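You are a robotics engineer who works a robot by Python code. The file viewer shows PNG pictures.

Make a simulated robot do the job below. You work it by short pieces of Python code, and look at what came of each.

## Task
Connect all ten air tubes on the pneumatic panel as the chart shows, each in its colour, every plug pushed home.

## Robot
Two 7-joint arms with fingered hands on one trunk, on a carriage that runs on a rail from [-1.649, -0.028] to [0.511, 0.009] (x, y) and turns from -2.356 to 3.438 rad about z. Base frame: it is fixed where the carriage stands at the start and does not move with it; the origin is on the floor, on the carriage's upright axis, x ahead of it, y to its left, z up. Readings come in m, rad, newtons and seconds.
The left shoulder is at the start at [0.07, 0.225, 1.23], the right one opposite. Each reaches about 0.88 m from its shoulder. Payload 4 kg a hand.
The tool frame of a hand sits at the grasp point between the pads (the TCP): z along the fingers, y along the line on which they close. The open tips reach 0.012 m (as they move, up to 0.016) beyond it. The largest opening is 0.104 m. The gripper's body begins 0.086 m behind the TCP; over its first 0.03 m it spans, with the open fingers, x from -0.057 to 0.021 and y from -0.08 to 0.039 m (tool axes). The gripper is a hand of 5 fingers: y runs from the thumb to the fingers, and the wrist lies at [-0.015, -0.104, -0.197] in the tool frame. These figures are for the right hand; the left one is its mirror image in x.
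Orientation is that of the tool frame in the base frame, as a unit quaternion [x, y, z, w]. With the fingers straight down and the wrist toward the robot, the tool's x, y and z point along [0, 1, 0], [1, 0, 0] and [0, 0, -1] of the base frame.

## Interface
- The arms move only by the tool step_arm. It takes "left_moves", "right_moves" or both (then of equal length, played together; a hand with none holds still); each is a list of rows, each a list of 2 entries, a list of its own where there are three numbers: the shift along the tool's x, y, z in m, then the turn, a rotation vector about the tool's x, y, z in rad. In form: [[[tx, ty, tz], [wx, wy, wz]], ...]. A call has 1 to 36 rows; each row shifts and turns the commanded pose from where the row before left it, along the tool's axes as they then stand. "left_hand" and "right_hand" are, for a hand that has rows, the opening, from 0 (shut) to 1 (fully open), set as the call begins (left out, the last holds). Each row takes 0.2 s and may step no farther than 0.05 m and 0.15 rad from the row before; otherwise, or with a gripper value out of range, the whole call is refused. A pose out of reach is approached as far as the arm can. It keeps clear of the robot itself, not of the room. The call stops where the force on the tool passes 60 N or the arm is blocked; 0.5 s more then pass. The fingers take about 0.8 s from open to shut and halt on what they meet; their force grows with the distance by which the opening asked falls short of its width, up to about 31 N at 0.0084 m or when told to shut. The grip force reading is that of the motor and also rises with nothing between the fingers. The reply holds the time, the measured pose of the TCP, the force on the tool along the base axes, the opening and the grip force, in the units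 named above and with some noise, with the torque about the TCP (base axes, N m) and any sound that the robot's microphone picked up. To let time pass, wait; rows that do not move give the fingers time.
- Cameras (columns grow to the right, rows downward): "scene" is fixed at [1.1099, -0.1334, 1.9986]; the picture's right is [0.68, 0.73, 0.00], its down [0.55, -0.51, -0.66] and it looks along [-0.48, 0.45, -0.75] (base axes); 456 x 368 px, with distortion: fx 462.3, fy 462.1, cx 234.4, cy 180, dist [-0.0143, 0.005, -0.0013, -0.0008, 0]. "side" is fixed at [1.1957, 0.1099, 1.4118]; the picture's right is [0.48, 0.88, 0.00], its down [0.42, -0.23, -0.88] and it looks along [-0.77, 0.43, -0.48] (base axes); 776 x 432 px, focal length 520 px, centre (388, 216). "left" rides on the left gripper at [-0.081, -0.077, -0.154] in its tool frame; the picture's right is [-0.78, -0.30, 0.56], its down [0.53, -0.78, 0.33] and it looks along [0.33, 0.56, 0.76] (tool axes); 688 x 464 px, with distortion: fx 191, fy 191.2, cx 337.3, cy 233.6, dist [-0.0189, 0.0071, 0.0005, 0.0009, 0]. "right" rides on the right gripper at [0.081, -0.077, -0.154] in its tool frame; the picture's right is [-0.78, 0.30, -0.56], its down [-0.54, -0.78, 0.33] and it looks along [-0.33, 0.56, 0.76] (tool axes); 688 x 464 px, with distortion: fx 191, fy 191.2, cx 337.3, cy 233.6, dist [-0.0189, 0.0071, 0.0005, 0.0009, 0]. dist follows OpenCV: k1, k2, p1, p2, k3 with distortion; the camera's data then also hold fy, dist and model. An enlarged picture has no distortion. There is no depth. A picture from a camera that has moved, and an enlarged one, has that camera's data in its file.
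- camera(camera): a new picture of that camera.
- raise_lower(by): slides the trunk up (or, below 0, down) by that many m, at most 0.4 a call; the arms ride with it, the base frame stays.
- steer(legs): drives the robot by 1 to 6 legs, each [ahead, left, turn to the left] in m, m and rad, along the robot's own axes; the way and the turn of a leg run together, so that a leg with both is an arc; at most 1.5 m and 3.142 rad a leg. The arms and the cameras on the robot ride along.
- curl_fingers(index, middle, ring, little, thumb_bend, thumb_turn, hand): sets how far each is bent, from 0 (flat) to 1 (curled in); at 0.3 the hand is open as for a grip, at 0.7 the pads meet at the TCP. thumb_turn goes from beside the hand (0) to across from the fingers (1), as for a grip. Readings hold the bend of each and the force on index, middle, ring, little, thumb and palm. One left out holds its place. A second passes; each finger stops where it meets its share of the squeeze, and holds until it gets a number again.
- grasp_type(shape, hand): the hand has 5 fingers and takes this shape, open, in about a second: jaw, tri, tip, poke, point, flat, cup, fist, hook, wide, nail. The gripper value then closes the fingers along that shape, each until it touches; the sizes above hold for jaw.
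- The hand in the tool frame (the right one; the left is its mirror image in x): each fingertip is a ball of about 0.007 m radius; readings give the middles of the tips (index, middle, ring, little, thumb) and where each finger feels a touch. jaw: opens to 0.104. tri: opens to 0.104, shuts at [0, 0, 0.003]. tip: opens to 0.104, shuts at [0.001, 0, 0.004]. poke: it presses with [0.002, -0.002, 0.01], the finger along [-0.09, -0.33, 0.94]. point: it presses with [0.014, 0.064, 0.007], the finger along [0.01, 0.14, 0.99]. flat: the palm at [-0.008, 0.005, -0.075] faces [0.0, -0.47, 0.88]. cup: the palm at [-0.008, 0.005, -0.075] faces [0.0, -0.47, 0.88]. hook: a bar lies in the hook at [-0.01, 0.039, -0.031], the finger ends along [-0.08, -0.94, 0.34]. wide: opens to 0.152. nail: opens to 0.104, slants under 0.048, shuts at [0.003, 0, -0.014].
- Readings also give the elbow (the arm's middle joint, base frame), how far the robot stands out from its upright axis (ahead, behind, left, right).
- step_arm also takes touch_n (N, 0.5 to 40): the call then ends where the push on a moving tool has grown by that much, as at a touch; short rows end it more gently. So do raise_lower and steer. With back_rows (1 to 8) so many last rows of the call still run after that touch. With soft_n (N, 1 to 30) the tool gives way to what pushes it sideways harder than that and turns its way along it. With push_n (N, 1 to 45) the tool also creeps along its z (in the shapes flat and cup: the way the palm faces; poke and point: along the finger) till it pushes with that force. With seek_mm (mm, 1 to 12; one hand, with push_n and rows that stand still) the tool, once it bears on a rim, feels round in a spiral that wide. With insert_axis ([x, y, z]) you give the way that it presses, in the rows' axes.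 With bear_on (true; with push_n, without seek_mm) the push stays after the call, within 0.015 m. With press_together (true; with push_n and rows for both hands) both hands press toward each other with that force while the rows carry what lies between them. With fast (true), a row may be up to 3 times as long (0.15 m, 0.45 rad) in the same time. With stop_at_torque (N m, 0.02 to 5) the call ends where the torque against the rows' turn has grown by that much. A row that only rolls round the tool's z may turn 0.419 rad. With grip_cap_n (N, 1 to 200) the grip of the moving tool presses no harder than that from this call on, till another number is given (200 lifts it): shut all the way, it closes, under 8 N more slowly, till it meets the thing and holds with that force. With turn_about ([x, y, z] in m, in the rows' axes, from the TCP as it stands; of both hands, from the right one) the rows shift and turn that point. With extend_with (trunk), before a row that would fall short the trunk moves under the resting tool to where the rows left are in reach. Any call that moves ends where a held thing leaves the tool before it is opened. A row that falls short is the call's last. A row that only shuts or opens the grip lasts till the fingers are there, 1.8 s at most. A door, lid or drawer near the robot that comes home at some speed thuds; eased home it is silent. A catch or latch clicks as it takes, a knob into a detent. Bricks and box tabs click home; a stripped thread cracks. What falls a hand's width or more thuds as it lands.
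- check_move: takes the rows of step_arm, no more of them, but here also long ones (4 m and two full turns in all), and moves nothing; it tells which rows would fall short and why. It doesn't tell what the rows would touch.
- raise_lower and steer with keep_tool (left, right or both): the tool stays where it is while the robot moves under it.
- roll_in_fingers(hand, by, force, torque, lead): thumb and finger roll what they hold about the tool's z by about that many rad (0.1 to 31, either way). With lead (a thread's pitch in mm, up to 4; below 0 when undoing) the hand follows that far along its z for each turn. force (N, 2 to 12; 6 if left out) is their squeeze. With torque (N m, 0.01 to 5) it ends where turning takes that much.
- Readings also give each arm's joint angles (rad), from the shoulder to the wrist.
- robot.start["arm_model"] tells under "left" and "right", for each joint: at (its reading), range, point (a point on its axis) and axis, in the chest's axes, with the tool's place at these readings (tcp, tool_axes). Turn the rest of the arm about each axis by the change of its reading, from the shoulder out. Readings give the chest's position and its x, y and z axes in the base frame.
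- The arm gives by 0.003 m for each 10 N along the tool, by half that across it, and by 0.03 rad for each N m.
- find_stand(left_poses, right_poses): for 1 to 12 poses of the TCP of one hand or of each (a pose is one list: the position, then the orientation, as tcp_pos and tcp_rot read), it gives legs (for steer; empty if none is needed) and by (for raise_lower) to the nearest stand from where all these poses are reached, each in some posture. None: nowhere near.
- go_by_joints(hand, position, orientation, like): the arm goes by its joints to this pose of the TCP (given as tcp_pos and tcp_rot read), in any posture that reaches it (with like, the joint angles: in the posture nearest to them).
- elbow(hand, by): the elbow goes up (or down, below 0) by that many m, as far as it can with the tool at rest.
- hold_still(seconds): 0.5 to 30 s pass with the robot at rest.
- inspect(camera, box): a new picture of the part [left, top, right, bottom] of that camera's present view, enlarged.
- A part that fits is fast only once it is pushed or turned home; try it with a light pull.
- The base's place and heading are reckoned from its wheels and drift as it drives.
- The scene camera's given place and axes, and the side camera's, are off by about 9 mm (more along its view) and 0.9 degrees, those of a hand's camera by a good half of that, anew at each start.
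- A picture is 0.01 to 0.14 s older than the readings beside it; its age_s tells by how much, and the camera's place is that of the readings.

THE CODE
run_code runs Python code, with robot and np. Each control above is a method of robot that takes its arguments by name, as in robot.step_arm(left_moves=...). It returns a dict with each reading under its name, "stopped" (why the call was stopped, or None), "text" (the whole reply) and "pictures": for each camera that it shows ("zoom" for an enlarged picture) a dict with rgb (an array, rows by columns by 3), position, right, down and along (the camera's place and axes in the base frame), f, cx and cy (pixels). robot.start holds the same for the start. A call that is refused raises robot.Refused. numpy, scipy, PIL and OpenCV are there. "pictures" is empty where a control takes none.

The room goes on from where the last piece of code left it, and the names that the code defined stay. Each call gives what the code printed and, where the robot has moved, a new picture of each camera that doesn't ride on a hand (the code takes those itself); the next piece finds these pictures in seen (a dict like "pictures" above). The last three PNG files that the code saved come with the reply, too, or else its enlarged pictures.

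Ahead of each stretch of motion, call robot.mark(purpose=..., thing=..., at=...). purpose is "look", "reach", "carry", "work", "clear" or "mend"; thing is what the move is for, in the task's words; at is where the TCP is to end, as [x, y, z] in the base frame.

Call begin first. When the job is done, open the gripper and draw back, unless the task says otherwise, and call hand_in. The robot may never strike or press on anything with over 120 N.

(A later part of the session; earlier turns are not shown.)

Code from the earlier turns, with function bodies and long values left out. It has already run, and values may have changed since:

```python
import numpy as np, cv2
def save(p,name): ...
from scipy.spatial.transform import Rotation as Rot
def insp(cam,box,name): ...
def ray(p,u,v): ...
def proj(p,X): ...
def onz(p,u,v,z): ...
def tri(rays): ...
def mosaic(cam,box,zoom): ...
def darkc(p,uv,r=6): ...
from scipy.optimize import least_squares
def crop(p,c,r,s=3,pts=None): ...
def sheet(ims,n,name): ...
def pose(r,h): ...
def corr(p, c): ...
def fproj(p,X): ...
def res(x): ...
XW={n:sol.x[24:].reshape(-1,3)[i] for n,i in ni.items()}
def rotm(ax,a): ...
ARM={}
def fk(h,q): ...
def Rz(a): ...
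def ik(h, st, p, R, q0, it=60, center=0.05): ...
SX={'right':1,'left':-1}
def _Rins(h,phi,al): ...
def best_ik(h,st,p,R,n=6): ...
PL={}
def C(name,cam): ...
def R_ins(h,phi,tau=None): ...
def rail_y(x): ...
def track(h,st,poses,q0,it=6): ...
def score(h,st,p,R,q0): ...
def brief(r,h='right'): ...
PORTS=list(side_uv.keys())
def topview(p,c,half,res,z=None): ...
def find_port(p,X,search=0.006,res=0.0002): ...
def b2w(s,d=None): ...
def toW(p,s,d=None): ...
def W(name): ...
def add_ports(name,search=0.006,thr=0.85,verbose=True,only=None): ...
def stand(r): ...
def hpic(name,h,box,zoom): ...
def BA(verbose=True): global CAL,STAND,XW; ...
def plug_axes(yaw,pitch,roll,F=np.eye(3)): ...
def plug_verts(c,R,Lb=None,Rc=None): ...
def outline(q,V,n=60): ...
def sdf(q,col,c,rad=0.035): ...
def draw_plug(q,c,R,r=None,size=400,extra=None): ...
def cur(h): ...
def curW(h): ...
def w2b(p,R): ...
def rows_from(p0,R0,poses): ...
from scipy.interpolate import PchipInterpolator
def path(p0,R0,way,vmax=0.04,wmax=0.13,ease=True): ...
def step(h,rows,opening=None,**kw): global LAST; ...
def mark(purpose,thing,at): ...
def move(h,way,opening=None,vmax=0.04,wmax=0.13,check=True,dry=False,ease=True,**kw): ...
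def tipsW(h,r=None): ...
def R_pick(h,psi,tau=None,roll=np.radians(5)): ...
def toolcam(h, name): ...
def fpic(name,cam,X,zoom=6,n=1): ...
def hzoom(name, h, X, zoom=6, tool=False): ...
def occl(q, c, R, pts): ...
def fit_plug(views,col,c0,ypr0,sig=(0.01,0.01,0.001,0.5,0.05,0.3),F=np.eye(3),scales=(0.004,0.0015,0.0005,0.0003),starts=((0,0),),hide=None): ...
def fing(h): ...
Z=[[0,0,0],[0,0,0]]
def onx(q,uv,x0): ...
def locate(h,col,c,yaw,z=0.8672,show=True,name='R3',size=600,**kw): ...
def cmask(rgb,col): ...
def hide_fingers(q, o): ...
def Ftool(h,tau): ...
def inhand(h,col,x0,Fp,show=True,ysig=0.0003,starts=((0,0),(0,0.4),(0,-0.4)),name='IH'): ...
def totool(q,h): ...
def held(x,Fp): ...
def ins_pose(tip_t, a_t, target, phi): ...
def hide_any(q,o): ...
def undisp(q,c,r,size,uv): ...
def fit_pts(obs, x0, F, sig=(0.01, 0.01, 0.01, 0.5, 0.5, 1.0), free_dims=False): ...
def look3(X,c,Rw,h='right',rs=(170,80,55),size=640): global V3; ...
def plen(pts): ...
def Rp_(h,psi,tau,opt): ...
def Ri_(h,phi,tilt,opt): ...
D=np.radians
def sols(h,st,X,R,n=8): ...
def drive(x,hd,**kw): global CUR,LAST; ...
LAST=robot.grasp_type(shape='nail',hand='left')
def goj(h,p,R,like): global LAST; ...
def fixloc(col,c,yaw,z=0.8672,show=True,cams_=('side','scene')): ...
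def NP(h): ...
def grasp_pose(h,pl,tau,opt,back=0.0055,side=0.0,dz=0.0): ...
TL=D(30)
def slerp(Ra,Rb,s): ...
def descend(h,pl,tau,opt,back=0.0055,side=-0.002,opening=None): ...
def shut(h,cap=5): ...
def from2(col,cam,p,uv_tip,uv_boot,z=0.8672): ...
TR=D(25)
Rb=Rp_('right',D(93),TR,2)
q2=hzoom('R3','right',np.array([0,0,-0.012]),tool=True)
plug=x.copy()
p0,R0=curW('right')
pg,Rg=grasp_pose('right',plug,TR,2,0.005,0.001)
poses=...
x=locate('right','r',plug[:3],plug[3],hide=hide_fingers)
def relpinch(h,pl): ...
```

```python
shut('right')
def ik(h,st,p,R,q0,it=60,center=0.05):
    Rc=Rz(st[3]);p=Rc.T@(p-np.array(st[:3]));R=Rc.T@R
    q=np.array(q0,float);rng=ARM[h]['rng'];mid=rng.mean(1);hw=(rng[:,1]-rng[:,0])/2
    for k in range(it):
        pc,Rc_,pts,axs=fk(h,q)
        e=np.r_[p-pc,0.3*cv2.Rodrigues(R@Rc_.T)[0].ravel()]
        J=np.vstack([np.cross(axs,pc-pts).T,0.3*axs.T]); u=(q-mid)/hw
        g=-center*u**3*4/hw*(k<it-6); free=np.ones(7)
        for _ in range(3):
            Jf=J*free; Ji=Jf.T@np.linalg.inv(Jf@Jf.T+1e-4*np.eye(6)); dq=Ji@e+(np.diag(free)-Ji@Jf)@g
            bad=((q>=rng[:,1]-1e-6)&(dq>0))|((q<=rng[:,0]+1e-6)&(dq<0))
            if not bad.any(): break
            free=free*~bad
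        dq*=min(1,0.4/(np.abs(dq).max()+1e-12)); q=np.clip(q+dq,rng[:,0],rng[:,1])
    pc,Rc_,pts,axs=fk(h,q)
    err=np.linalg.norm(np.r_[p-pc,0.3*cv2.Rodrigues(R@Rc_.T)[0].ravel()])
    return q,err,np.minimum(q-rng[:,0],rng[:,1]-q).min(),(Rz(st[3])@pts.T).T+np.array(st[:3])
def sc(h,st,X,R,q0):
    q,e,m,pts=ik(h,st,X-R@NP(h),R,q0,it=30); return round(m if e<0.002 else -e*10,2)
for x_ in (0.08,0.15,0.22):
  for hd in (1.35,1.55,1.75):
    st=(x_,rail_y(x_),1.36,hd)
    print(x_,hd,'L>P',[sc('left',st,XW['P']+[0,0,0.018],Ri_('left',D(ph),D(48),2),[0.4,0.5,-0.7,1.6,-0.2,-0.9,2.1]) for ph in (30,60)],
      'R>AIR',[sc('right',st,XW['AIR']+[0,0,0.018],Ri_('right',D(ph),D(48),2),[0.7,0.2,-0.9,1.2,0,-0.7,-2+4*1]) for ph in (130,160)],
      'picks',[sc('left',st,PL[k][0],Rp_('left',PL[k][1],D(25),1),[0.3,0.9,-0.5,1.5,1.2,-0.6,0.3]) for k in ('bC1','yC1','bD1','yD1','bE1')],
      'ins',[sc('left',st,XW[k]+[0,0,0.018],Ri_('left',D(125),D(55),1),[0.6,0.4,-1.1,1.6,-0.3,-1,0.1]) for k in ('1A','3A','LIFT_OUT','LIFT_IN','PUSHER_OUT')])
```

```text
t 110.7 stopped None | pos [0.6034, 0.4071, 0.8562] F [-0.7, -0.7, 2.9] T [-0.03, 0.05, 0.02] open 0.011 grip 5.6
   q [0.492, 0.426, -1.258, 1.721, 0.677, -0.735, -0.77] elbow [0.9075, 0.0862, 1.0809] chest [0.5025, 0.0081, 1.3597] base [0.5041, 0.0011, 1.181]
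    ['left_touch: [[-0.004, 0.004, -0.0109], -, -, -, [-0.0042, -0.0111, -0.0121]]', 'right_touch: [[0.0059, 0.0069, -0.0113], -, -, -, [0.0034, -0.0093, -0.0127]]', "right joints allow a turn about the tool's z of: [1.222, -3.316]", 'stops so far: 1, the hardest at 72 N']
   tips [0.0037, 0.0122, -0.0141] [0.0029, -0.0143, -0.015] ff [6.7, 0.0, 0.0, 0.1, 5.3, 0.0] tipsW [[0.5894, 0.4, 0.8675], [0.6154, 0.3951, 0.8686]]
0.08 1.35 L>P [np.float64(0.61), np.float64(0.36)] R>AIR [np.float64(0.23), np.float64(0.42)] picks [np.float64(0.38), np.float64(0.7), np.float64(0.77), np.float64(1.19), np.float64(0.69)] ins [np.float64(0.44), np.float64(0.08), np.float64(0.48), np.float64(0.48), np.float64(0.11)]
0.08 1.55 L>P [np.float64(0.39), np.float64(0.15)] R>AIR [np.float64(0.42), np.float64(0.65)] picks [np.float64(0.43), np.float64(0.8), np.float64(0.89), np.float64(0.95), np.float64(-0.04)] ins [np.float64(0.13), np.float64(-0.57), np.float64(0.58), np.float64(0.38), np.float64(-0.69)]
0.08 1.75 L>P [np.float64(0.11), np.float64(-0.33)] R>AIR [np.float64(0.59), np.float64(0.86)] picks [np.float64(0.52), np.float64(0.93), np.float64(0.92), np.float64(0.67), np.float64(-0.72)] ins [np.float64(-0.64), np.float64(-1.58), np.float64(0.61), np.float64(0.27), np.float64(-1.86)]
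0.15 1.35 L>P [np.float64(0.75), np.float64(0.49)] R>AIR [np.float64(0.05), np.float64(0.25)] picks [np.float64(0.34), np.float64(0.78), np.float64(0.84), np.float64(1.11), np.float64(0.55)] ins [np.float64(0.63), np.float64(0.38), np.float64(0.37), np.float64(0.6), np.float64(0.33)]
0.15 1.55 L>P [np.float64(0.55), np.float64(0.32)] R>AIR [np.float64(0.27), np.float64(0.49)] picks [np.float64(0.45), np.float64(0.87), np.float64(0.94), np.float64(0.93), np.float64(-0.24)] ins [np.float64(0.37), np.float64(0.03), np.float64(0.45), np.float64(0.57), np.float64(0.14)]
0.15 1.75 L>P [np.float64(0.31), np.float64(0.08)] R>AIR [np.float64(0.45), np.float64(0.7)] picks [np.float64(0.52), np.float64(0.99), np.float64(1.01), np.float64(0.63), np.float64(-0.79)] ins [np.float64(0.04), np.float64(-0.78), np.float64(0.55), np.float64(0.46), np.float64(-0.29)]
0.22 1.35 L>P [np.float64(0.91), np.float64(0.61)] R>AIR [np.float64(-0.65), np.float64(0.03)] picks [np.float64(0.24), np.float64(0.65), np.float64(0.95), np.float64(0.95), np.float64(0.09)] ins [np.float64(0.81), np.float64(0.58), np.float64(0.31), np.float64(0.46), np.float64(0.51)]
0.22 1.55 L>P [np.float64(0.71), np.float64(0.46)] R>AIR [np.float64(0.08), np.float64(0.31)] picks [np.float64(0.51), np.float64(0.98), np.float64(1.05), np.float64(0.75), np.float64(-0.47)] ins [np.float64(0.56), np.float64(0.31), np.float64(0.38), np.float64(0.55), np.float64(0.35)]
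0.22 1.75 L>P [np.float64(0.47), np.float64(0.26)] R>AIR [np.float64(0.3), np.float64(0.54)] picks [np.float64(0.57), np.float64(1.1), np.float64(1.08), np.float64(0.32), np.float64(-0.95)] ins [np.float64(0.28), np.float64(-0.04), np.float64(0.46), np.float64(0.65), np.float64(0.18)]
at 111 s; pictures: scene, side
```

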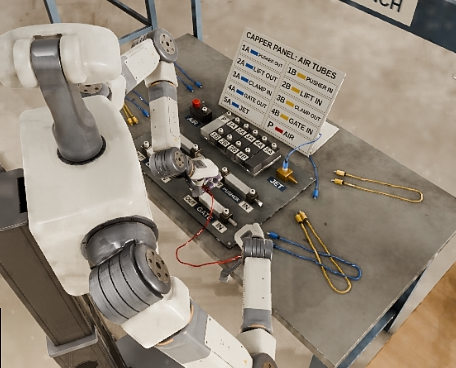

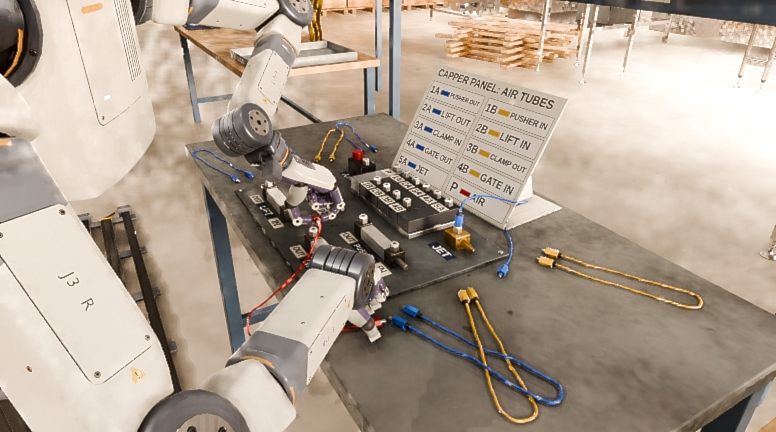

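```python
def pathn(p0,R0,way,n,vmax=0.04,wmax=0.13):
    ps=[p0]+[w[0] for w in way];Rs=[R0]+[w[1] for w in way]
    rv=[Rot.from_matrix(Rs[i].T@Rs[i+1]).as_rotvec() for i in range(len(way))]
    d=[max(np.linalg.norm(ps[i+1]-ps[i])/vmax,np.linalg.norm(rv[i])/wmax,1e-3) for i in range(len(way))]
    s=np.r_[0,np.cumsum(d)]; f=PchipInterpolator(s,np.array(ps))
    w=np.ones(n); w[0]=0.4;w[-1]=0.3
    if n>=6: w[1]=0.8;w[-2]=0.7
    out=[]
    for u in np.cumsum(w)/w.sum()*s[-1]:
        i=min(np.searchsorted(s,u,side='right')-1,len(way)-1); out.append((f(u),Rs[i]@Rot.from_rotvec(rv[i]*(u-s[i])/d[i]).as_matrix()))
    return rows_from(p0,R0,out)
def move2(wl,wr,vmax=0.04,dry=False,**kw):
    global LAST
    n=max(len(path(*curW('left'),wl,vmax)[1]),len(path(*curW('right'),wr,vmax)[1]))
    rl,rr=pathn(*curW('left'),wl,n,vmax),pathn(*curW('right'),wr,n,vmax)
    c=robot.check_move(left_moves=rl,right_moves=rr); ok='every row is in reach' in c['text']
    if dry or not ok: print(n,c['text'][:700])
    if dry: return ok
    if not ok: raise RuntimeError('short')
    LAST=robot.step_arm(left_moves=rl,right_moves=rr,**kw); brief(LAST,'left'); brief(LAST,'right')
pl0,Rl0=curW('left'); pr0,Rr0=curW('right')
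mark('carry','red tube to P and AIR',[0.17,0.46,1.0])
move2([(np.array([0.41,0.48,1.0]),Rl0)],[(pr0+[0,0,0.03],Rr0),(np.array([0.63,0.47,1.0]),Rr0)],vmax=0.025)
if LAST['stopped'] is None and 'right_touch' in LAST['text'] and 'left_touch' in LAST['text']: drive(0.15,1.38)
```

```text
t 112.9 stopped None | pos [0.4107, 0.4807, 1.0002] F [-0.2, 0.0, -0.4] T [0.01, 0.06, 0.0] open 0.0097 grip 3.5
   q [1.389, 1.075, -2.077, 2.386, 0.335, -1.466, 1.878] elbow [0.1176, 0.428, 1.3204] chest [0.5031, 0.0081, 1.3604] base [0.5041, 0.0011, 1.181]
    ['left_touch: [[-0.0007, 0.003, -0.0093], -, -, -, [-0.0038, -0.0104, -0.0115]]', 'right_touch: [[0.0043, 0.0056, -0.0132], -, -, -, [0.0037, -0.0092, -0.0134]]', "left joints allow a turn about the tool's z of: [1.222, -1.222]", "right joints allow a turn about the tool's z of: [1.571, -3.491]", 'stops so far: 1, the hardest at 72 N']
t 112.9 stopped None | pos [0.6301, 0.4717, 0.9987] F [0.7, 0.0, -0.2] T [0.03, 0.0, -0.04] open 0.0115 grip 2.5
   q [0.752, 0.419, -1.133, 1.841, 0.92, -1.011, -0.738] elbow [0.9331, 0.1489, 1.1357] chest [0.5031, 0.0081, 1.3604] base [0.5041, 0.0011, 1.181]
    ['left_touch: [[-0.0007, 0.003, -0.0093], -, -, -, [-0.0038, -0.0104, -0.0115]]', 'right_touch: [[0.0043, 0.0056, -0.0132], -, -, -, [0.0037, -0.0092, -0.0134]]', "left joints allow a turn about the tool's z of: [1.222, -1.222]", "right joints allow a turn about the tool's z of: [1.571, -3.491]", 'stops so far: 1, the hardest at 72 N']
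t 116.3 stopped None | pos [0.1802, 0.4806, 0.9995] F [-0.2, 0.1, 0.8] T [0.01, 0.03, 0.03] open 0.0115 grip 2.9
   q [0.75, 0.419, -1.134, 1.841, 0.918, -1.011, -0.737] elbow [0.5428, 0.2265, 1.1369] chest [0.1464, 0.002, 1.3615] base [0.1467, 0.0027, 1.384]
    ['left_touch: [[-0.0006, 0.0033, -0.0094], -, -, -, [-0.0041, -0.0112, -0.0111]]', 'right_touch: [[0.0042, 0.0058, -0.0125], -, -, -, [0.0044, -0.0087, -0.0142]]', 'stops so far: 1, the hardest at 72 N']
t 116.3 stopped None | pos [-0.0349, 0.4463, 0.9992] F [-0.7, -1.1, -0.5] T [-0.03, 0.02, -0.01] open 0.0097 grip 2.5
   q [1.388, 1.075, -2.077, 2.386, 0.335, -1.466, 1.88] elbow [-0.3155, 0.3362, 1.3182] chest [0.1464, 0.002, 1.3615] base [0.1467, 0.0027, 1.384]
    ['left_touch: [[-0.0006, 0.0033, -0.0094], -, -, -, [-0.0041, -0.0112, -0.0111]]', 'right_touch: [[0.0042, 0.0058, -0.0125], -, -, -, [0.0044, -0.0087, -0.0142]]', 'stops so far: 1, the hardest at 72 N']
at 116 s; pictures: scene, side
```

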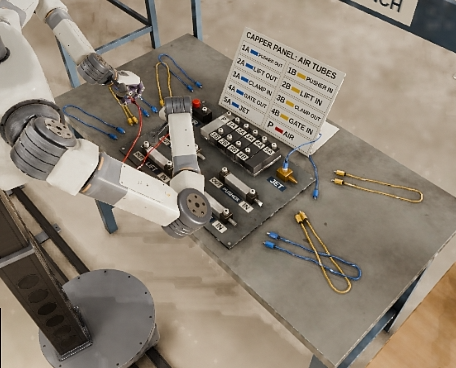

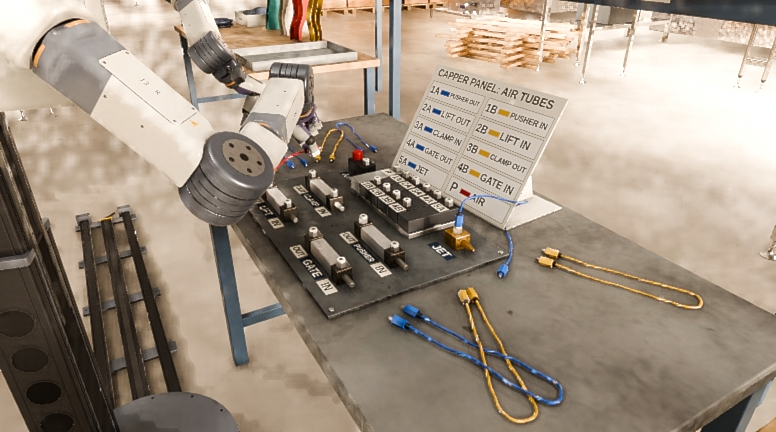

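```python
save(robot.camera(camera='left')['pictures']['left'],'a.png'); save(robot.camera(camera='right')['pictures']['right'],'b.png')
xl=np.r_[0.003,-0.004,-0.008,0,0,0]; FL=Rp_('left',0,TL,2).T; FR=Rp_('right',0,TR,2).T
ims=[]
IN={}
for h,F,x0 in (('left',FL,np.r_[0.002,-0.004,-0.008,0,-0.1,0]),('right',FR,np.r_[-0.002,-0.002,-0.009,0,-0.1,0])):
    hzoom('IH'+h,h,x0[:3],tool=True); q=toolcam(h,'IH'+h); T=np.array(LAST[h+'_fingertips']); x0[1]=(T[0,1]+T[4,1])/2
    x,e=fit_plug([q],'r',x0[:3],x0[3:],sig=(0.003,0.00003,0.003,0.2,0.3,0.6),F=F,starts=((0,0),(0,0.4),(0,-0.4)),hide=hide_fingers); print(h,x[:3],np.degrees(x[3:]).round(1),round(e,5),held(x,F))
    IN[h]=x; ims.append(draw_plug(q,x[:3],plug_axes(*x[3:6],F),r=150,size=750,extra=T[[0,4]]))
sheet(ims,2,'chk.png')
```

```text
left [ 0.0023 -0.0048 -0.0117] [ -4.2 -26.    5.4] 0.00013 (array([ 0.0238, -0.0034, -0.0103]), array([0.9954, 0.0663, 0.0689]))
right [-0.008  -0.0015 -0.0057] [-0.4  1.3 -4.3] 0.00022 (array([-0.0273, -0.0016,  0.0039]), array([-0.8963, -0.0078,  0.4434]))
at 116 s; pictures: a.png, b.png, chk.png
```

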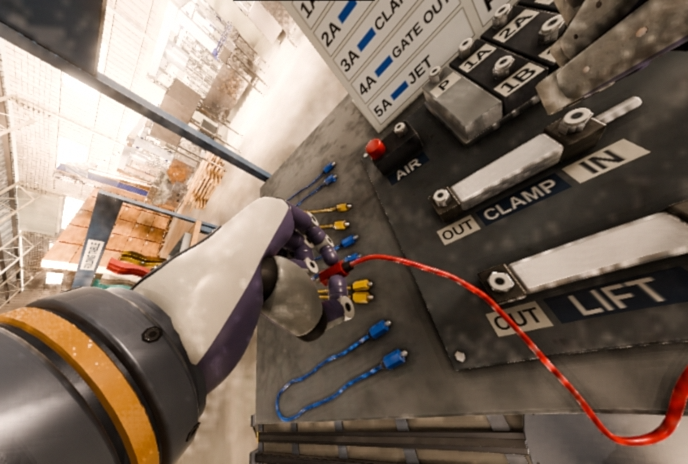

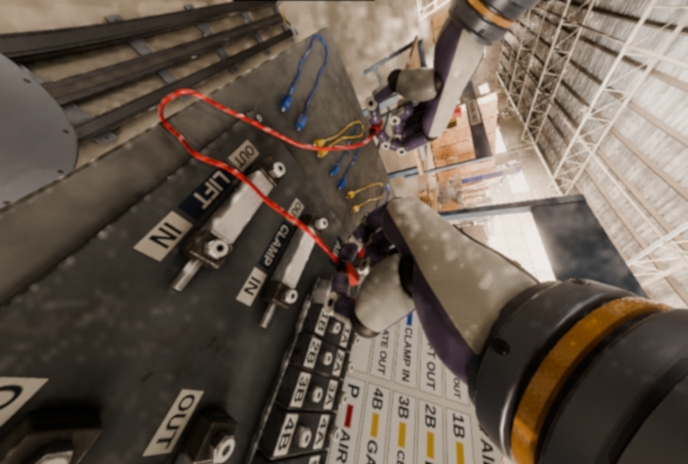

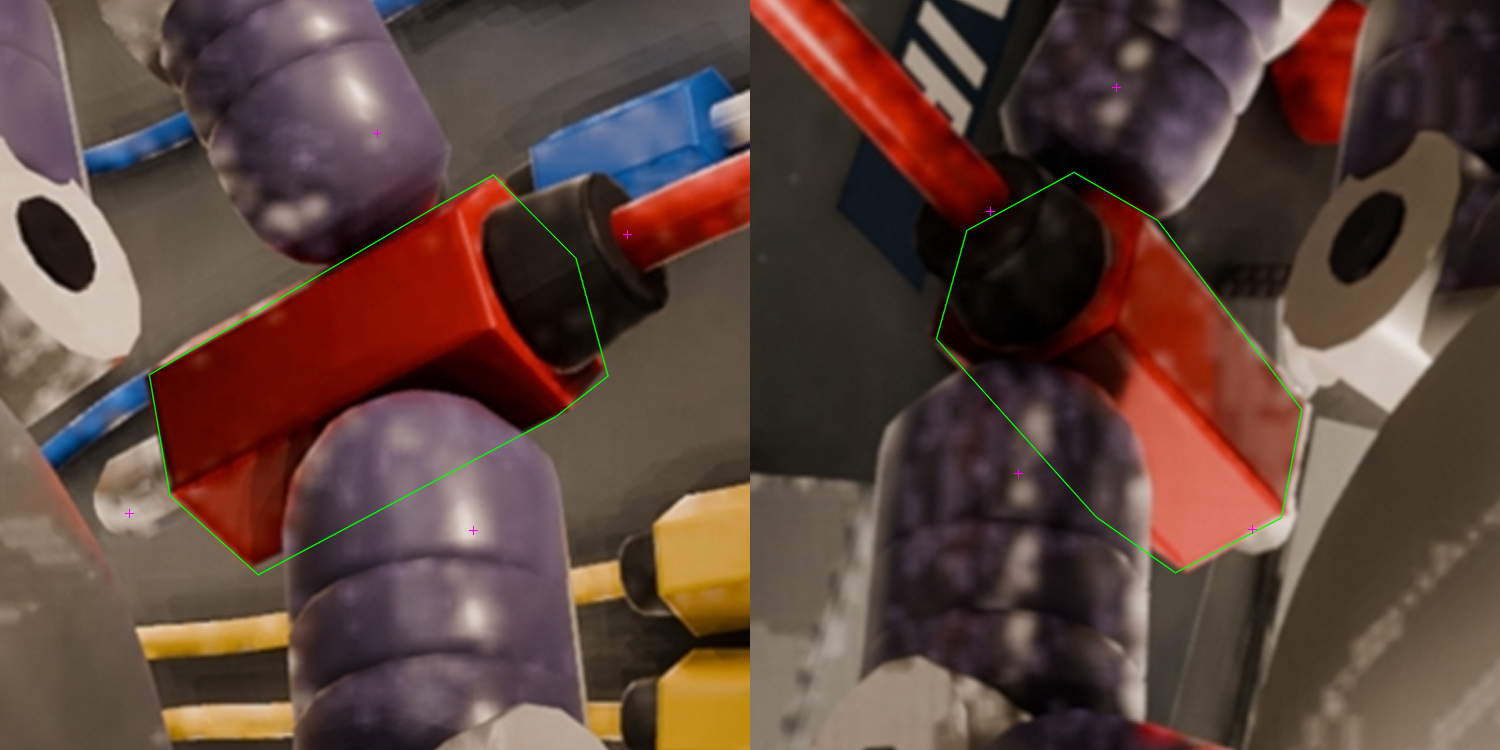

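```python
hpic('L2','left',[380,10,610,310],3); add_ports('L2',0.012)
hpic('R4','right',[190,150,350,464],3); add_ports('R4',0.012)
sol=BA()
for k in ['P','AIR','5A','JET','GATE_IN','LIFT_OUT']: print(k,XW[k])
```

```text
L2 LIFT_OUT 0.98 [ 0.  -0.4]; CLAMP_OUT 0.98 [-0.  0.]; CLAMP_IN 0.97 [ 0.4 -0.1]; AIR 0.97 [0.  0.7]; P 0.98 [0.4 1.1]; 1A 0.97 [0.6 1. ]; 1B 0.97 [0.6 0.6]; 2B 0.96 [0.8 0.6]
R4 LIFT_OUT 0.98 [ 1.8 -0.7]; LIFT_IN 0.98 [ 1.6 -0.9]; CLAMP_OUT 0.97 [ 1.8 -0.6]; CLAMP_IN 0.97 [ 1.7 -1. ]; PUSHER_OUT 0.97 [ 1.7 -1. ]; 3A 0.96 [ 2.  -0.5]; 4A 0.96 [ 2.1 -0.5]; 1B 0.96 [ 1.7 -0.7]; 2B 0.97 [ 1.8 -0.7]; 3B 0.97 [ 1.9 -0.7]; 4B 0.97 [ 2.  -0.8]
side [10.7848  1.092  -4.158  -3.3707 -2.0965  1.7975] +- [0.8 1.5 1.1 1.6 1.  1.6]
scene [-0.2036 -5.6698 -4.2226 -0.4235 -5.9956  4.3077] +- [1.4 1.5 1.5 2.2 2.2 2.3]
left [-4.9021  2.0983  4.5485 -1.1778 -2.7419  2.5061] +- [1.4 1.4 1.5 1.1 0.9 1.1]
right [ 3.4059 -9.6178  2.4776  0.8338 -0.4506 -1.0994] +- [1.4 1.4 1.4 0.9 0.9 1. ]
stand {1: array([-0.1,  1. ,  1.8]), 2: array([-0.3, -0.7,  0.5]), 3: array([-0.3, -0.3,  0.9])} rms 0.28160294938339847
   L0 [-0.1 -0.2  0.1 -0.4 -0.3 -0.1]
   L0b [-0.1 -0.4 -0.  -0.2  0.  -0.1]
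   L1 [ 0.2  0.3 -0.3  0.1  0.1  0.1]
   L2 [-0.3  0.4  0.5  0.5  0.1  0.1]
   R0 [-0.1 -0.1 -0.4  0.   0.2 -0.1]
   R1 [-0.9 -0.4  0.1 -0.3  0.2 -0.2]
   R2 [ 0.7  0.3  0.2  0.2 -0.3  0.1]
   R4 [ 0.4 -0.1  0.2  0.1 -0.1  0.2]
P [0.158  0.7052 0.923 ]
AIR [0.0777 0.6607 0.919 ]
5A [0.3781 0.7092 0.923 ]
JET [0.4689 0.6678 0.913 ]
GATE_IN [0.4715 0.4126 0.914 ]
LIFT_OUT [0.0753 0.4054 0.914 ]
at 116 s; pictures: 407_zoom.png, 408_zoom.png, 409_zoom.png
```

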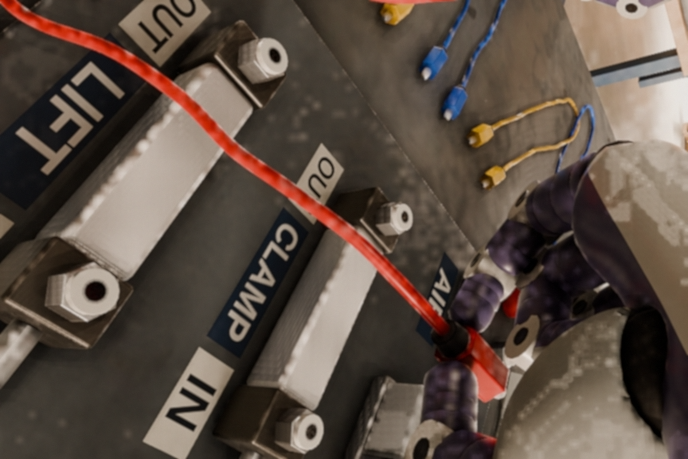

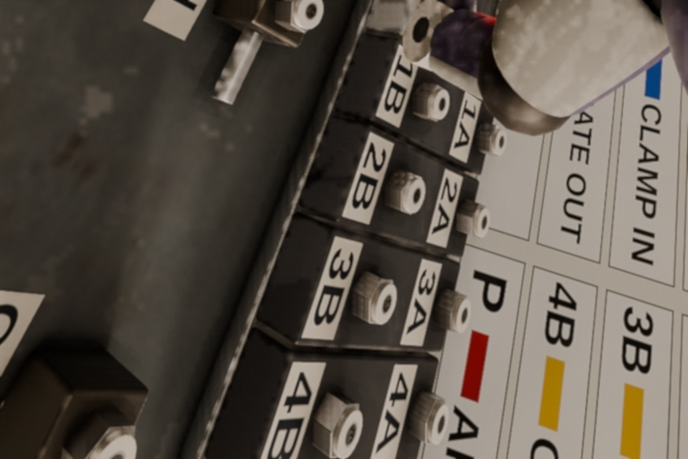

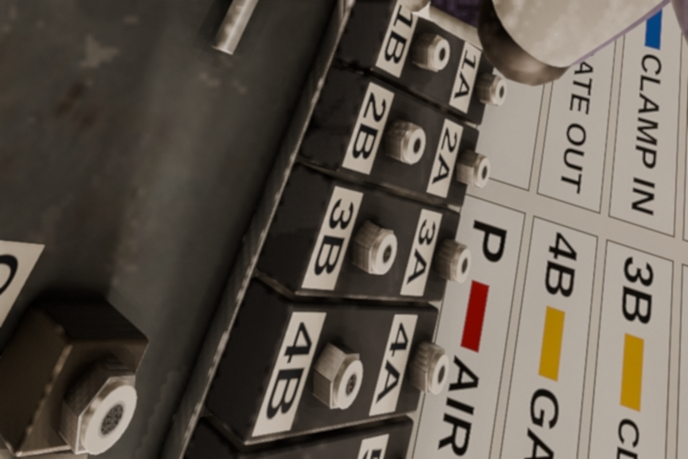

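```python
for n,u1,u2 in [('man FR',(891,458),(862,468)),('man BR',(1141,385),(1020,355)),('man FL',(607,231),(545,226)),('air FL',(591,143),(477,97)),('air BR',(730,172),(612,125)),('gate cap FR',(535,711),(694,765)),('gate cap BR',(610,687),(736,738)),('gate rod',(610,775),(756,810)),('jet FR',(1131,545),(1052,514)),('jet noz',(1221,604),(1122,557)),('panel FR',(490,935),(716,953))]:
    print(n,tri([ray(W('SIDE'),*u1),ray(W('SCENE'),*u2)])[0])
```

```text
man FR [0.4    0.595  0.9081]
man BR [0.3997 0.7181 0.911 ]
man FL [0.1389 0.5911 0.9092]
air FL [0.0143 0.6402 0.9018]
air BR [0.0937 0.6814 0.9058]
gate cap FR [0.4797 0.4023 0.8951]
gate cap BR [0.4825 0.429  0.8976]
gate rod [0.5149 0.4131 0.8849]
jet FR [0.4826 0.6567 0.8926]
jet noz [0.524  0.6693 0.8836]
panel FR [0.5548 0.3503 0.8676]
at 116 s; pictures: none, as the robot has not moved
```

```python
HS={'i_tip':(0.004,0.008,-0.014,0.007),'i_dip':(0.004,0.022,-0.019,0.0095),'i_mid':(0.0045,0.029,-0.03,0.008),'i_pip':(0.005,0.036,-0.040,0.010),'i_prox':(0.006,0.031,-0.06,0.009),'i_mcp':(0.008,0.025,-0.078,0.012),
't_tip':(0.002,-0.017,-0.015,0.008),'t_dist':(0.0015,-0.029,-0.018,0.0085),'t_ip':(0.001,-0.041,-0.022,0.013),'t_mcp':(0,-0.040,-0.05,0.011),'t_meta':(0.005,-0.035,-0.075,0.018),'t_base':(0.003,-0.03,-0.10,0.021),
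'm_dip':(-0.009,0.001,-0.032,0.010),'m_mid':(-0.01,0.016,-0.032,0.008),'m_pip':(-0.012,0.032,-0.033,0.010),'r_dip':(-0.027,-0.002,-0.039,0.010),'r_mid':(-0.029,0.012,-0.038,0.008),'r_pip':(-0.031,0.027,-0.038,0.010),
'l_dip':(-0.040,0,-0.047,0.009),'l_pip':(-0.047,0.02,-0.048,0.010),'l_prox':(-0.048,0.02,-0.066,0.008),'l_mcp':(-0.049,0.02,-0.084,0.010),'hypo':(-0.042,-0.01,-0.105,0.016),
'flange':(-0.015,-0.06,-0.14,0.042),'wrist':(-0.015,-0.104,-0.197,0.058),'cam':(0.085,-0.083,-0.163,0.021),'stalk':(0.05,-0.08,-0.16,0.008)}
HN=list(HS);HA=np.array([HS[k] for k in HN])
PLUGGED={'JET'}
def obstacles(X,skip=()):
    out={}
    def box(lo,hi): 
        d=np.maximum(np.array(lo)-X,X-np.array(hi)); return np.linalg.norm(np.maximum(d,0),axis=1)+np.minimum(d.max(1),0)
    def cy(c,r,top):
        d=np.stack([np.linalg.norm(X[:,:2]-c[:2],axis=1)-r,X[:,2]-top],1); return np.linalg.norm(np.maximum(d,0),axis=1)+np.minimum(d.max(1),0)
    out['table']=box([-0.44,0.30,0.8],[0.96,1.0,0.86]); out['panel']=box([-0.012,0.34,0.8],[0.555,0.74,0.868])
    out['manifold']=box([0.135,0.589,0.8],[0.402,0.724,0.909]); out['airblock']=box([0.012,0.638,0.8],[0.095,0.683,0.904]); out['knob']=cy(np.array([0.031,0.660]),0.0125,0.9235)
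    for n in ('LIFT','CLAMP','GATE','PUSHER'):
        a,b=XW[n+'_OUT'],XW[n+'_IN']; out[n]=np.minimum(box([a[0]-0.013,a[1]-0.014,0.8],[b[0]+0.013,b[1]+0.014,0.898]),box([b[0],b[1]-0.005,0.8],[b[0]+0.045,b[1]+0.005,0.89]))
    j=XW['JET']; out['jet']=np.minimum(box([j[0]-0.015,j[1]-0.015,0.8],[j[0]+0.015,j[1]+0.015,0.896]),box([j[0],j[1]-0.006,0.8],[j[0]+0.056,j[1]+0.006,0.889]))
    for k in PORTS:
        if k in skip: continue
        d=cy(XW[k],0.009,XW[k][2])
        if k in PLUGGED: d=np.minimum(cy(XW[k],0.0085,XW[k][2]+0.024),cy(XW[k],0.005,XW[k][2]+0.036))
        out['p'+k]=d
    o=np.array([0.034,0.761,0.86]);ex=np.array([0.424,0.039,0]);ey=np.array([-0.012,0.150,0.265]);n=np.cross(ex,ey);n/=np.linalg.norm(n)
    u=np.clip((X-o)@ex/(ex@ex),0,1);v=np.clip((X-o)@ey/(ey@ey),0,1); d=np.linalg.norm(X-(o+np.outer(u,ex)+np.outer(v,ey)),axis=1)
    out['chart']=d
    return out
def clear(h,p,R,skip=(),ignore=()):
    X=(HA[:,:3]*[SX[h],1,1])@R.T+p; ob=obstacles(X,skip); best=(1,'','')
    for k,d in ob.items():
        if k in ignore: continue
        d=d-HA[:,3]; i=d.argmin()
        if d[i]<best[0]: best=(round(float(d[i]),4),HN[i],k)
    return best
def PINL(h): return np.array([0.003*SX[h],-0.004,-0.0105])
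def home_pose(h,k,phi,tilt,opt,hgt=0.016):
    R=Ri_(h,phi,tilt,opt); return XW[k]+[0,0,hgt]-R@PINL(h),R
def scan(h,k,opt,phs,tilts,q0=None,hgt=0.015):
    q0=LAST[h+'_joint angles'] if q0 is None else q0
    for t in tilts:
        for ph in phs:
            p,R=home_pose(h,k,D(ph),D(t),opt,hgt); q,e,m,pts=ik(h,stand(LAST),*w2b(p,R),q0,it=40)
            print(h,k,'tilt',t,'phi',ph,clear(h,p,R,skip=(k,)),'ik',round(e,3),round(m,2),q.round(2),'elb',pts[3].round(2))
scan('left','P',2,(45,60,75,90),(58,68),hgt=0.013)
PLUGGED.add('P'); scan('right','AIR',2,(130,150,170,190),(45,58))
```

```text
left P tilt 58 phi 45 (-0.0019, 'l_prox', 'pAIR') ik 0.0 0.44 [ 0.52  0.31 -0.89  1.26 -0.51 -0.81  2.56] elb [-0.12  0.3   1.08]
left P tilt 58 phi 60 (0.0033, 'l_dip', 'manifold') ik 0.0 0.3 [ 0.54  0.19 -0.89  1.19 -0.61 -1.08  2.7 ] elb [-0.08  0.3   1.08]
left P tilt 58 phi 75 (0.0009, 'l_dip', 'manifold') ik 0.0 0.18 [ 0.59  0.04 -0.86  1.01 -0.7  -1.29  2.82] elb [-0.02  0.31  1.09]
left P tilt 58 phi 90 (-0.0054, 'l_pip', 'manifold') ik 0.0 0.03 [ 0.68 -0.16 -0.74  0.71 -0.81 -1.43  2.97] elb [0.05 0.32 1.11]
left P tilt 68 phi 45 (-0.0137, 'l_mcp', 'pAIR') ik 0.0 0.3 [ 0.38  0.19 -0.62  1.2  -0.87 -0.58  2.7 ] elb [-0.09  0.26  1.05]
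left P tilt 68 phi 60 (-0.0035, 'l_dip', 'manifold') ik 0.0 0.13 [ 0.43  0.1  -0.71  1.13 -0.96 -0.9   2.87] elb [-0.06  0.27  1.06]
left P tilt 68 phi 75 (-0.0082, 'l_dip', 'manifold') ik 0.0 0.02 [ 0.49 -0.05 -0.68  0.95 -1.05 -1.15  2.99] elb [-0.    0.28  1.07]
left P tilt 68 phi 90 (-0.009, 'l_pip', 'manifold') ik 0.02 0.0 [ 0.52 -0.29 -0.29  0.75 -1.4  -1.23  3.  ] elb [0.07 0.27 1.09]
right AIR tilt 45 phi 130 (0.0061, 'l_pip', 'manifold') ik 0.0 0.08 [ 0.62 -0.32 -0.93  0.83 -0.57 -0.9   2.23] elb [0.3  0.24 1.11]
right AIR tilt 45 phi 150 (0.0061, 'l_pip', 'manifold') ik 0.0 0.18 [ 0.59 -0.22 -0.83  0.93 -0.24 -0.63  1.7 ] elb [0.33 0.24 1.1 ]
right AIR tilt 45 phi 170 (0.0061, 'l_pip', 'manifold') ik 0.0 0.26 [ 0.71 -0.14 -0.9   0.83  0.51 -0.46  0.97] elb [0.36 0.26 1.12]
right AIR tilt 45 phi 190 (-0.0088, 'l_mcp', 'pP') ik 0.0 0.17 [ 0.88 -0.24 -0.78  0.43  1.39 -0.59 -0.14] elb [0.34 0.3  1.16]
right AIR tilt 58 phi 130 (-0.0072, 'l_pip', 'manifold') ik 0.0 0.09 [ 0.52 -0.31 -0.85  0.83 -0.88 -0.7   2.52] elb [0.3  0.22 1.09]
right AIR tilt 58 phi 150 (-0.0076, 'l_pip', 'manifold') ik 0.0 0.12 [ 0.46 -0.28 -0.57  0.9  -0.31 -0.33  1.58] elb [0.31 0.2  1.08]
right AIR tilt 58 phi 170 (-0.0076, 'l_pip', 'manifold') ik 0.0 0.28 [ 0.7  -0.12 -0.9   0.75  1.13 -0.25  0.51] elb [0.37 0.26 1.11]
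right AIR tilt 58 phi 190 (-0.0119, 'l_mcp', 'pP') ik 0.013 0.12 [ 0.86 -0.29 -0.5   0.27  1.59 -0.69 -0.48] elb [0.32 0.3  1.16]
at 116 s; pictures: none, as the robot has not moved
```

```python
PLUGGED.discard('P')
def pathclear(h,way,skip=(),vmax=0.04):
    ps,_=path(*curW(h),way,vmax); return min((clear(h,p,R,skip)+(i,) for i,(p,R) in enumerate(ps)),key=lambda t:t[0])
tip_t,a_t=held(IN['left'],FL); PHI=D(58)
R_=Ri_('left',PHI,D(63),2); p_=XW['P']+[0,0,0.015]-R_@tip_t
pl0,Rl0=curW('left'); pr0,Rr0=curW('right')
wl=[(np.r_[pl0[:2]*0.3+p_[:2]*0.7,1.02],slerp(Rl0,R_,0.75)),(p_,R_)]
wr=[(np.array([0.36,0.47,1.0]),Rr0)]
print(pathclear('left',wl),pathclear('right',wr))
mark('carry','red tube, plug to P',p_)
move2(wl,wr,vmax=0.035)
fing('left')
x=inhand('left','r',IN['left'],FL,ysig=0.00003,show=False,name='IHleft')
p,R=curW('left'); look3(XW['P']+[0,0,0.02],p+R@x[:3],R@plug_axes(*x[3:],FL),h='left',rs=(200,110,80))
```

```text
(0.021, 'r_dip', 'pP', 13) (0.0976, 't_tip', 'pCLAMP_IN', 0)
t 119.6 stopped None | pos [0.1651, 0.7237, 0.9575] F [0.7, -0.3, 0.0] T [0.07, -0.04, -0.05] open 0.0082 grip 2.4
   q [0.709, 0.304, -1.192, 1.232, -0.476, -1.138, 2.911] elbow [-0.1026, 0.3438, 1.115] chest [0.1477, 0.0023, 1.362] base [0.1468, 0.0026, 1.384]
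    ['left_touch: [[-0.0005, 0.0029, -0.0092], -, -, -, [-0.0034, -0.011, -0.0107]]', 'right_touch: [[0.0035, 0.0061, -0.0122], -, -, -, [0.0028, -0.009, -0.0133]]', "left joints allow a turn about the tool's z of: [3.84, -2.269]", "right joints allow a turn about the tool's z of: [2.094, -3.665]", 'stops so far: 1, the hardest at 72 N']
t 119.6 stopped None | pos [0.3623, 0.4716, 1.0001] F [-0.2, -0.2, -1.1] T [-0.01, 0.0, -0.02] open 0.0114 grip 3.1
   q [0.7, 0.857, -0.997, 1.885, 1.367, -0.902, -1.162] elbow [0.6519, 0.1411, 1.192] chest [0.1477, 0.0023, 1.362] base [0.1468, 0.0026, 1.384]
    ['left_touch: [[-0.0005, 0.0029, -0.0092], -, -, -, [-0.0034, -0.011, -0.0107]]', 'right_touch: [[0.0035, 0.0061, -0.0122], -, -, -, [0.0028, -0.009, -0.0133]]', "left joints allow a turn about the tool's z of: [3.84, -2.269]", "right joints allow a turn about the tool's z of: [2.094, -3.665]", 'stops so far: 1, the hardest at 72 N']
   tips [-0.0045, 0.0083, -0.0141] [-0.0019, -0.0165, -0.0134] ff [3.7, 0.0, 0.0, 0.0, 3.4, 0.1] tipsW [[0.1516, 0.7189, 0.968], [0.1723, 0.7053, 0.9652]]
in hand [ 0.0009 -0.0048 -0.0083] [ -5.2 -23.9   5.4] 0.00014
at 120 s; pictures: scene, side, chk.png
```

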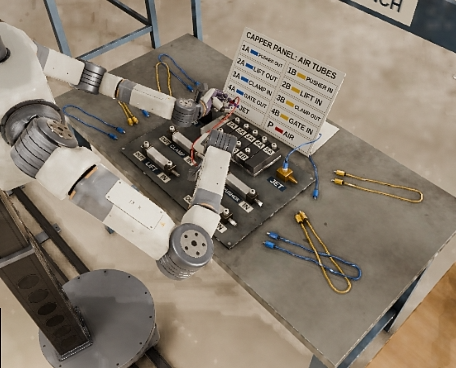

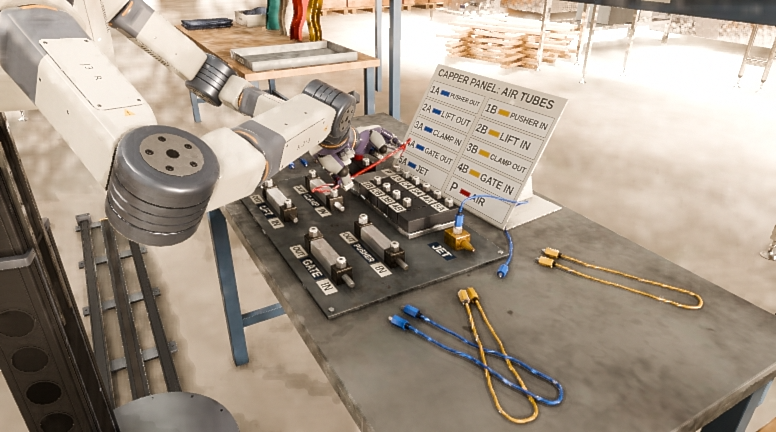

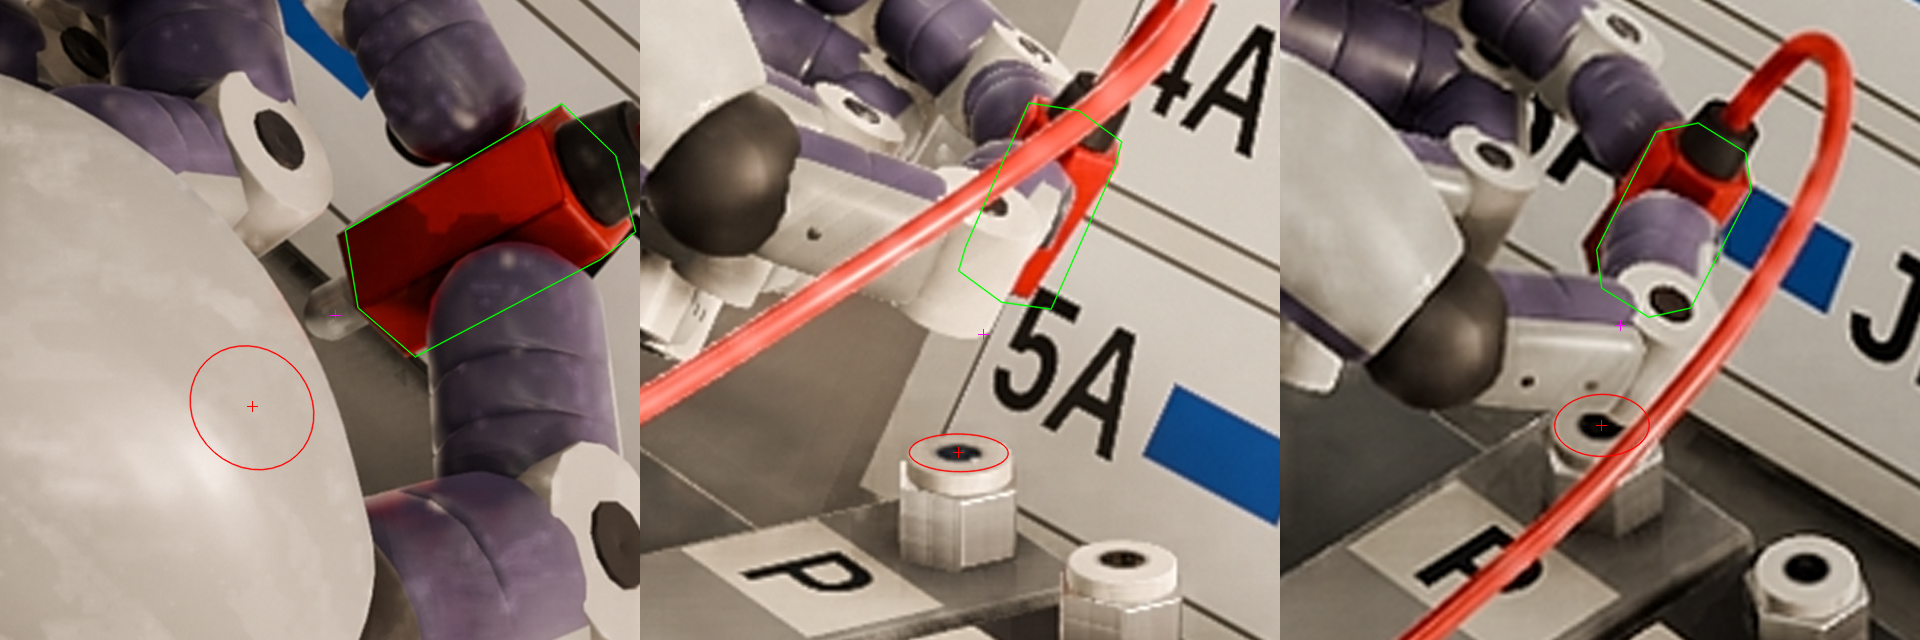

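```python
def refine(h,verbose=True,maxn=6):
    # true tool pose from the ports seen by the hand camera
    p,R=curW(h); q0=hzoom('tmp',h,np.zeros(3),tool=True); cp=q0['position']; obs=[]; cand=[]
    for k in PORTS:
        if k in PLUGGED: continue
        d=XW[k]-cp; dn_=d/np.linalg.norm(d); z=d@q0['along']
        if z<0.04 or -dn_[2]<0.2 or abs(d@q0['right'])/z>1.6 or abs(d@q0['down'])/z>1.1: continue
        # hidden by the hand?
        X=(HA[:-2,:3]*[SX[h],1,1])@R.T+p-cp; t=X@dn_
        if ((np.linalg.norm(X-np.outer(t,dn_),axis=1)<HA[:-2,3]+0.004)&(t>0)&(t<np.linalg.norm(d))).any(): continue
        cand.append((np.linalg.norm(d)/(-dn_[2])**0.5,k))
    for _,k in sorted(cand)[:maxn+3]:
        q=hzoom('tmp',h,XW[k],zoom=5); X,uv,s=find_port(q,XW[k],0.005+0.002/max(0.15,(cp[2]-XW[k][2])/np.linalg.norm(cp-XW[k])))
        if s>0.88: obs.append((dict(q,rgb=None),k,uv))
        if len(obs)>=maxn: break
    if not obs:
        if verbose: print('refine: no ports')
        return np.zeros(3),np.eye(3)
    def mv(q,x):
        Rr=Rot.from_rotvec(x[3:]).as_matrix(); q=dict(q); q['position']=p+x[:3]+Rr@(q['position']-p)
        for k in('right','down','along'): q[k]=Rr@q[k]
        return q
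    f=lambda x:np.r_[np.concatenate([(fproj(mv(q,x),XW[k])[0]-uv)/0.8 for q,k,uv in obs]),x[:3]/0.0012,x[3:]/0.002]
    so=least_squares(f,np.zeros(6),x_scale=0.001,loss='soft_l1'); sd=np.sqrt(np.diag(np.linalg.inv(so.jac.T@so.jac)))
    if verbose: print('refine',[o[1] for o in obs],(so.x*1000).round(1),'+-',(sd[:3]*1000).round(1),'rms',np.sqrt(np.mean(so.fun**2)).round(2))
    return so.x[:3],Rot.from_rotvec(so.x[3:]).as_matrix()
def shifted(q,h,dp,dR):
    p,R=curW(h); q=dict(q); q['position']=p+dp+dR@(q['position']-p)
    for k in('right','down','along'): q[k]=dR@q[k]
    return q
def marks(pts):
    # pts: (kind,u,v) in the last three-view sheet
    out=[]
    for kind,u,v in pts:
        i=int(u//V3['size']); q=V3['qs'][i]; out.append((i,kind,undisp(q,V3['X'],V3['rs'][i],V3['size'],(u-i*V3['size'],v))))
    return out
def fit3(h,pts,x0,F,dp=np.zeros(3),dR=np.eye(3),sig=(0.003,0.0015,0.003,0.12,0.3,0.3)):
    p,R=curW(h); pt,Rt=p+dp,dR@R
    def tt(q):
        q=dict(q); q['position']=Rt.T@(q['position']-pt)
        for k in('right','down','along'): q[k]=Rt.T@q[k]
        return q
    qs=[totool(V3['qs'][0],h),tt(V3['qs'][1]),tt(V3['qs'][2])]
    x,rr=fit_pts([(qs[i],k,uv) for i,k,uv in marks(pts)],x0,F,sig=sig); tip_t,a_t=held(x,F)
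    print('fit',x[:3],np.degrees(x[3:]).round(1),rr); print('tip_t',tip_t,'a_t',a_t,'tipW',pt+Rt@tip_t,'aW',Rt@a_t); return x,pt+Rt@tip_t,Rt@a_t
dp,dR=refine('left')
x,tw,aw=fit3('left',[('tip',306,320),('front',339,235),('front',356,302),('front',410,358),('rear',553,112),('rear',563,200),('rear',613,255),('boot',1735,118),('rear',1664,137),('rear',1675,173),('rear',1720,188),('rear',1752,172),('front',1582,241),('rear',1036,98),('rear',1120,152),('front',1028,294)],IN['left'],FL,dp,dR)
print(XW['P'])
```

```text
refine ['1B', '2A', '3A', '4A'] [ 0.1 -0.   0.3 -0.  -0.   0. ] +- [0.1 0.1 0.4] rms 0.11
fit [ 0.0008 -0.0049 -0.0095] [ -2.1 -33.7  -1.6] [[0.2, 0.1], [-0.6, -0.2], [-0.2, 0.9], [-0.4, 0.1], [0.5, -1.2], [0.1, 0.2], [-0.0, -0.1], [0.3, 0.0], [-0.2, -1.6], [-0.2, -1.4], [0.0, 1.0], [0.5, 2.5], [-0.4, 0.3], [-0.1, -0.3], [0.2, -1.0], [0.3, 1.3]]
tip_t [ 0.0224 -0.0042 -0.0109] a_t [ 0.9974  0.0306 -0.0648] tipW [0.1573 0.7043 0.9429] aW [-0.3016 -0.4157 -0.858 ]
[0.158  0.7052 0.923 ]
at 120 s; pictures: 419_zoom.png, 420_zoom.png, 421_zoom.png
```

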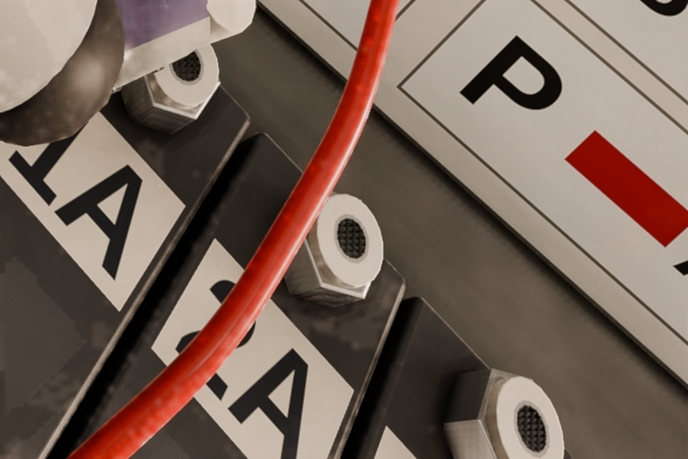

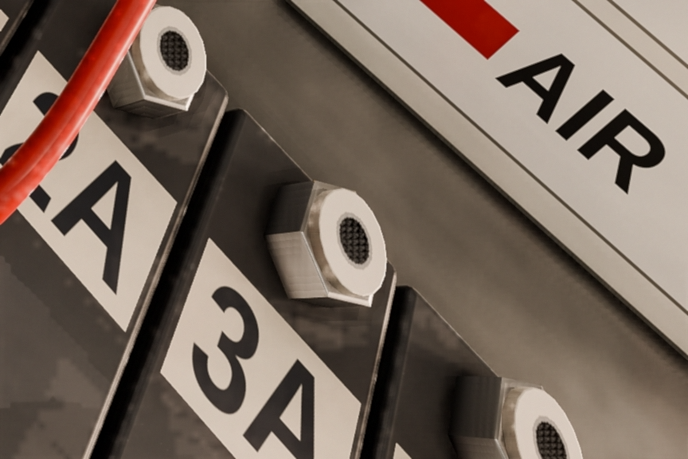

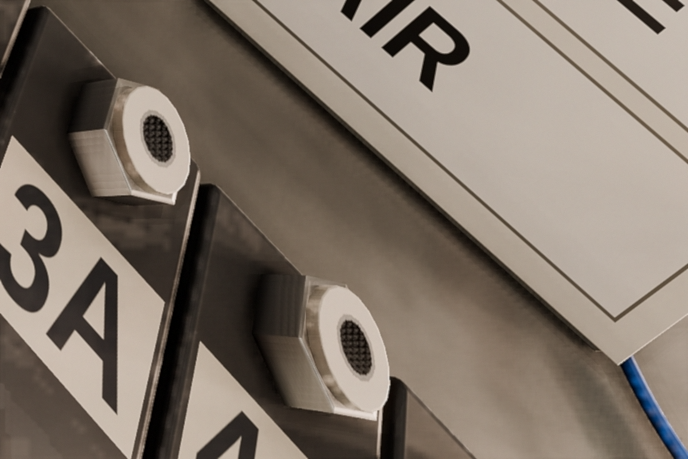

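```python
mark('work','red tube, plug into P',XW['P']+[0,0,0.015])
p0,R0=curW('left')
poses=[(p0+[0,0,-z],R0) for z in (0.005,0.010,0.015,0.018,0.020,0.022,0.024,0.026)]
r=step('left',rows_from(p0,R0,poses),touch_n=2); fing('left'); print('moved',curW('left')[0]-p0)
look3(XW['P']+[0,0,0.008],None,None,h='left',rs=(150,70,50))
```

```text
t 122.3 stopped stopped in row 8 (left hand): the force on the tool changed by as much as was asked; the commanded pose now lies on the row's line, as far along as the tool got | pos [0.1659, 0.7249, 0.9336] F [-0.2, -0.1, -0.7] T [0.0, 0.0, 0.01] open 0.0101 grip 3.2
   q [0.597, 0.225, -1.002, 1.147, -0.634, -1.031, 2.854] elbow [-0.0822, 0.3173, 1.0882] chest [0.1478, 0.0022, 1.3622] base [0.1468, 0.0027, 1.384]
    ['left_touch: [[-0.0001, 0.0018, -0.0095], -, -, -, [-0.005, -0.0119, -0.0105]]', 'right_touch: [[0.0033, 0.0065, -0.0123], -, -, -, [0.0033, -0.0089, -0.0129]]', "left joints allow a turn about the tool's z of: [4.014, -2.443]", 'stops so far: 1, the hardest at 72 N', "stopped in row 8 (left hand): the force on the tool changed by as much as was asked; the commanded pose now lies on the row's line, as far along as the tool got"]
   tips [-0.0045, 0.0083, -0.0141] [-0.0019, -0.0175, -0.0155] ff [3.6, 0.0, 0.0, 0.0, 3.3, 0.0] tipsW [[0.1524, 0.7201, 0.9441], [0.173, 0.7044, 0.9423]]
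moved [ 0.0008  0.0012 -0.0239]
at 122 s; pictures: scene, side, chk.png
```

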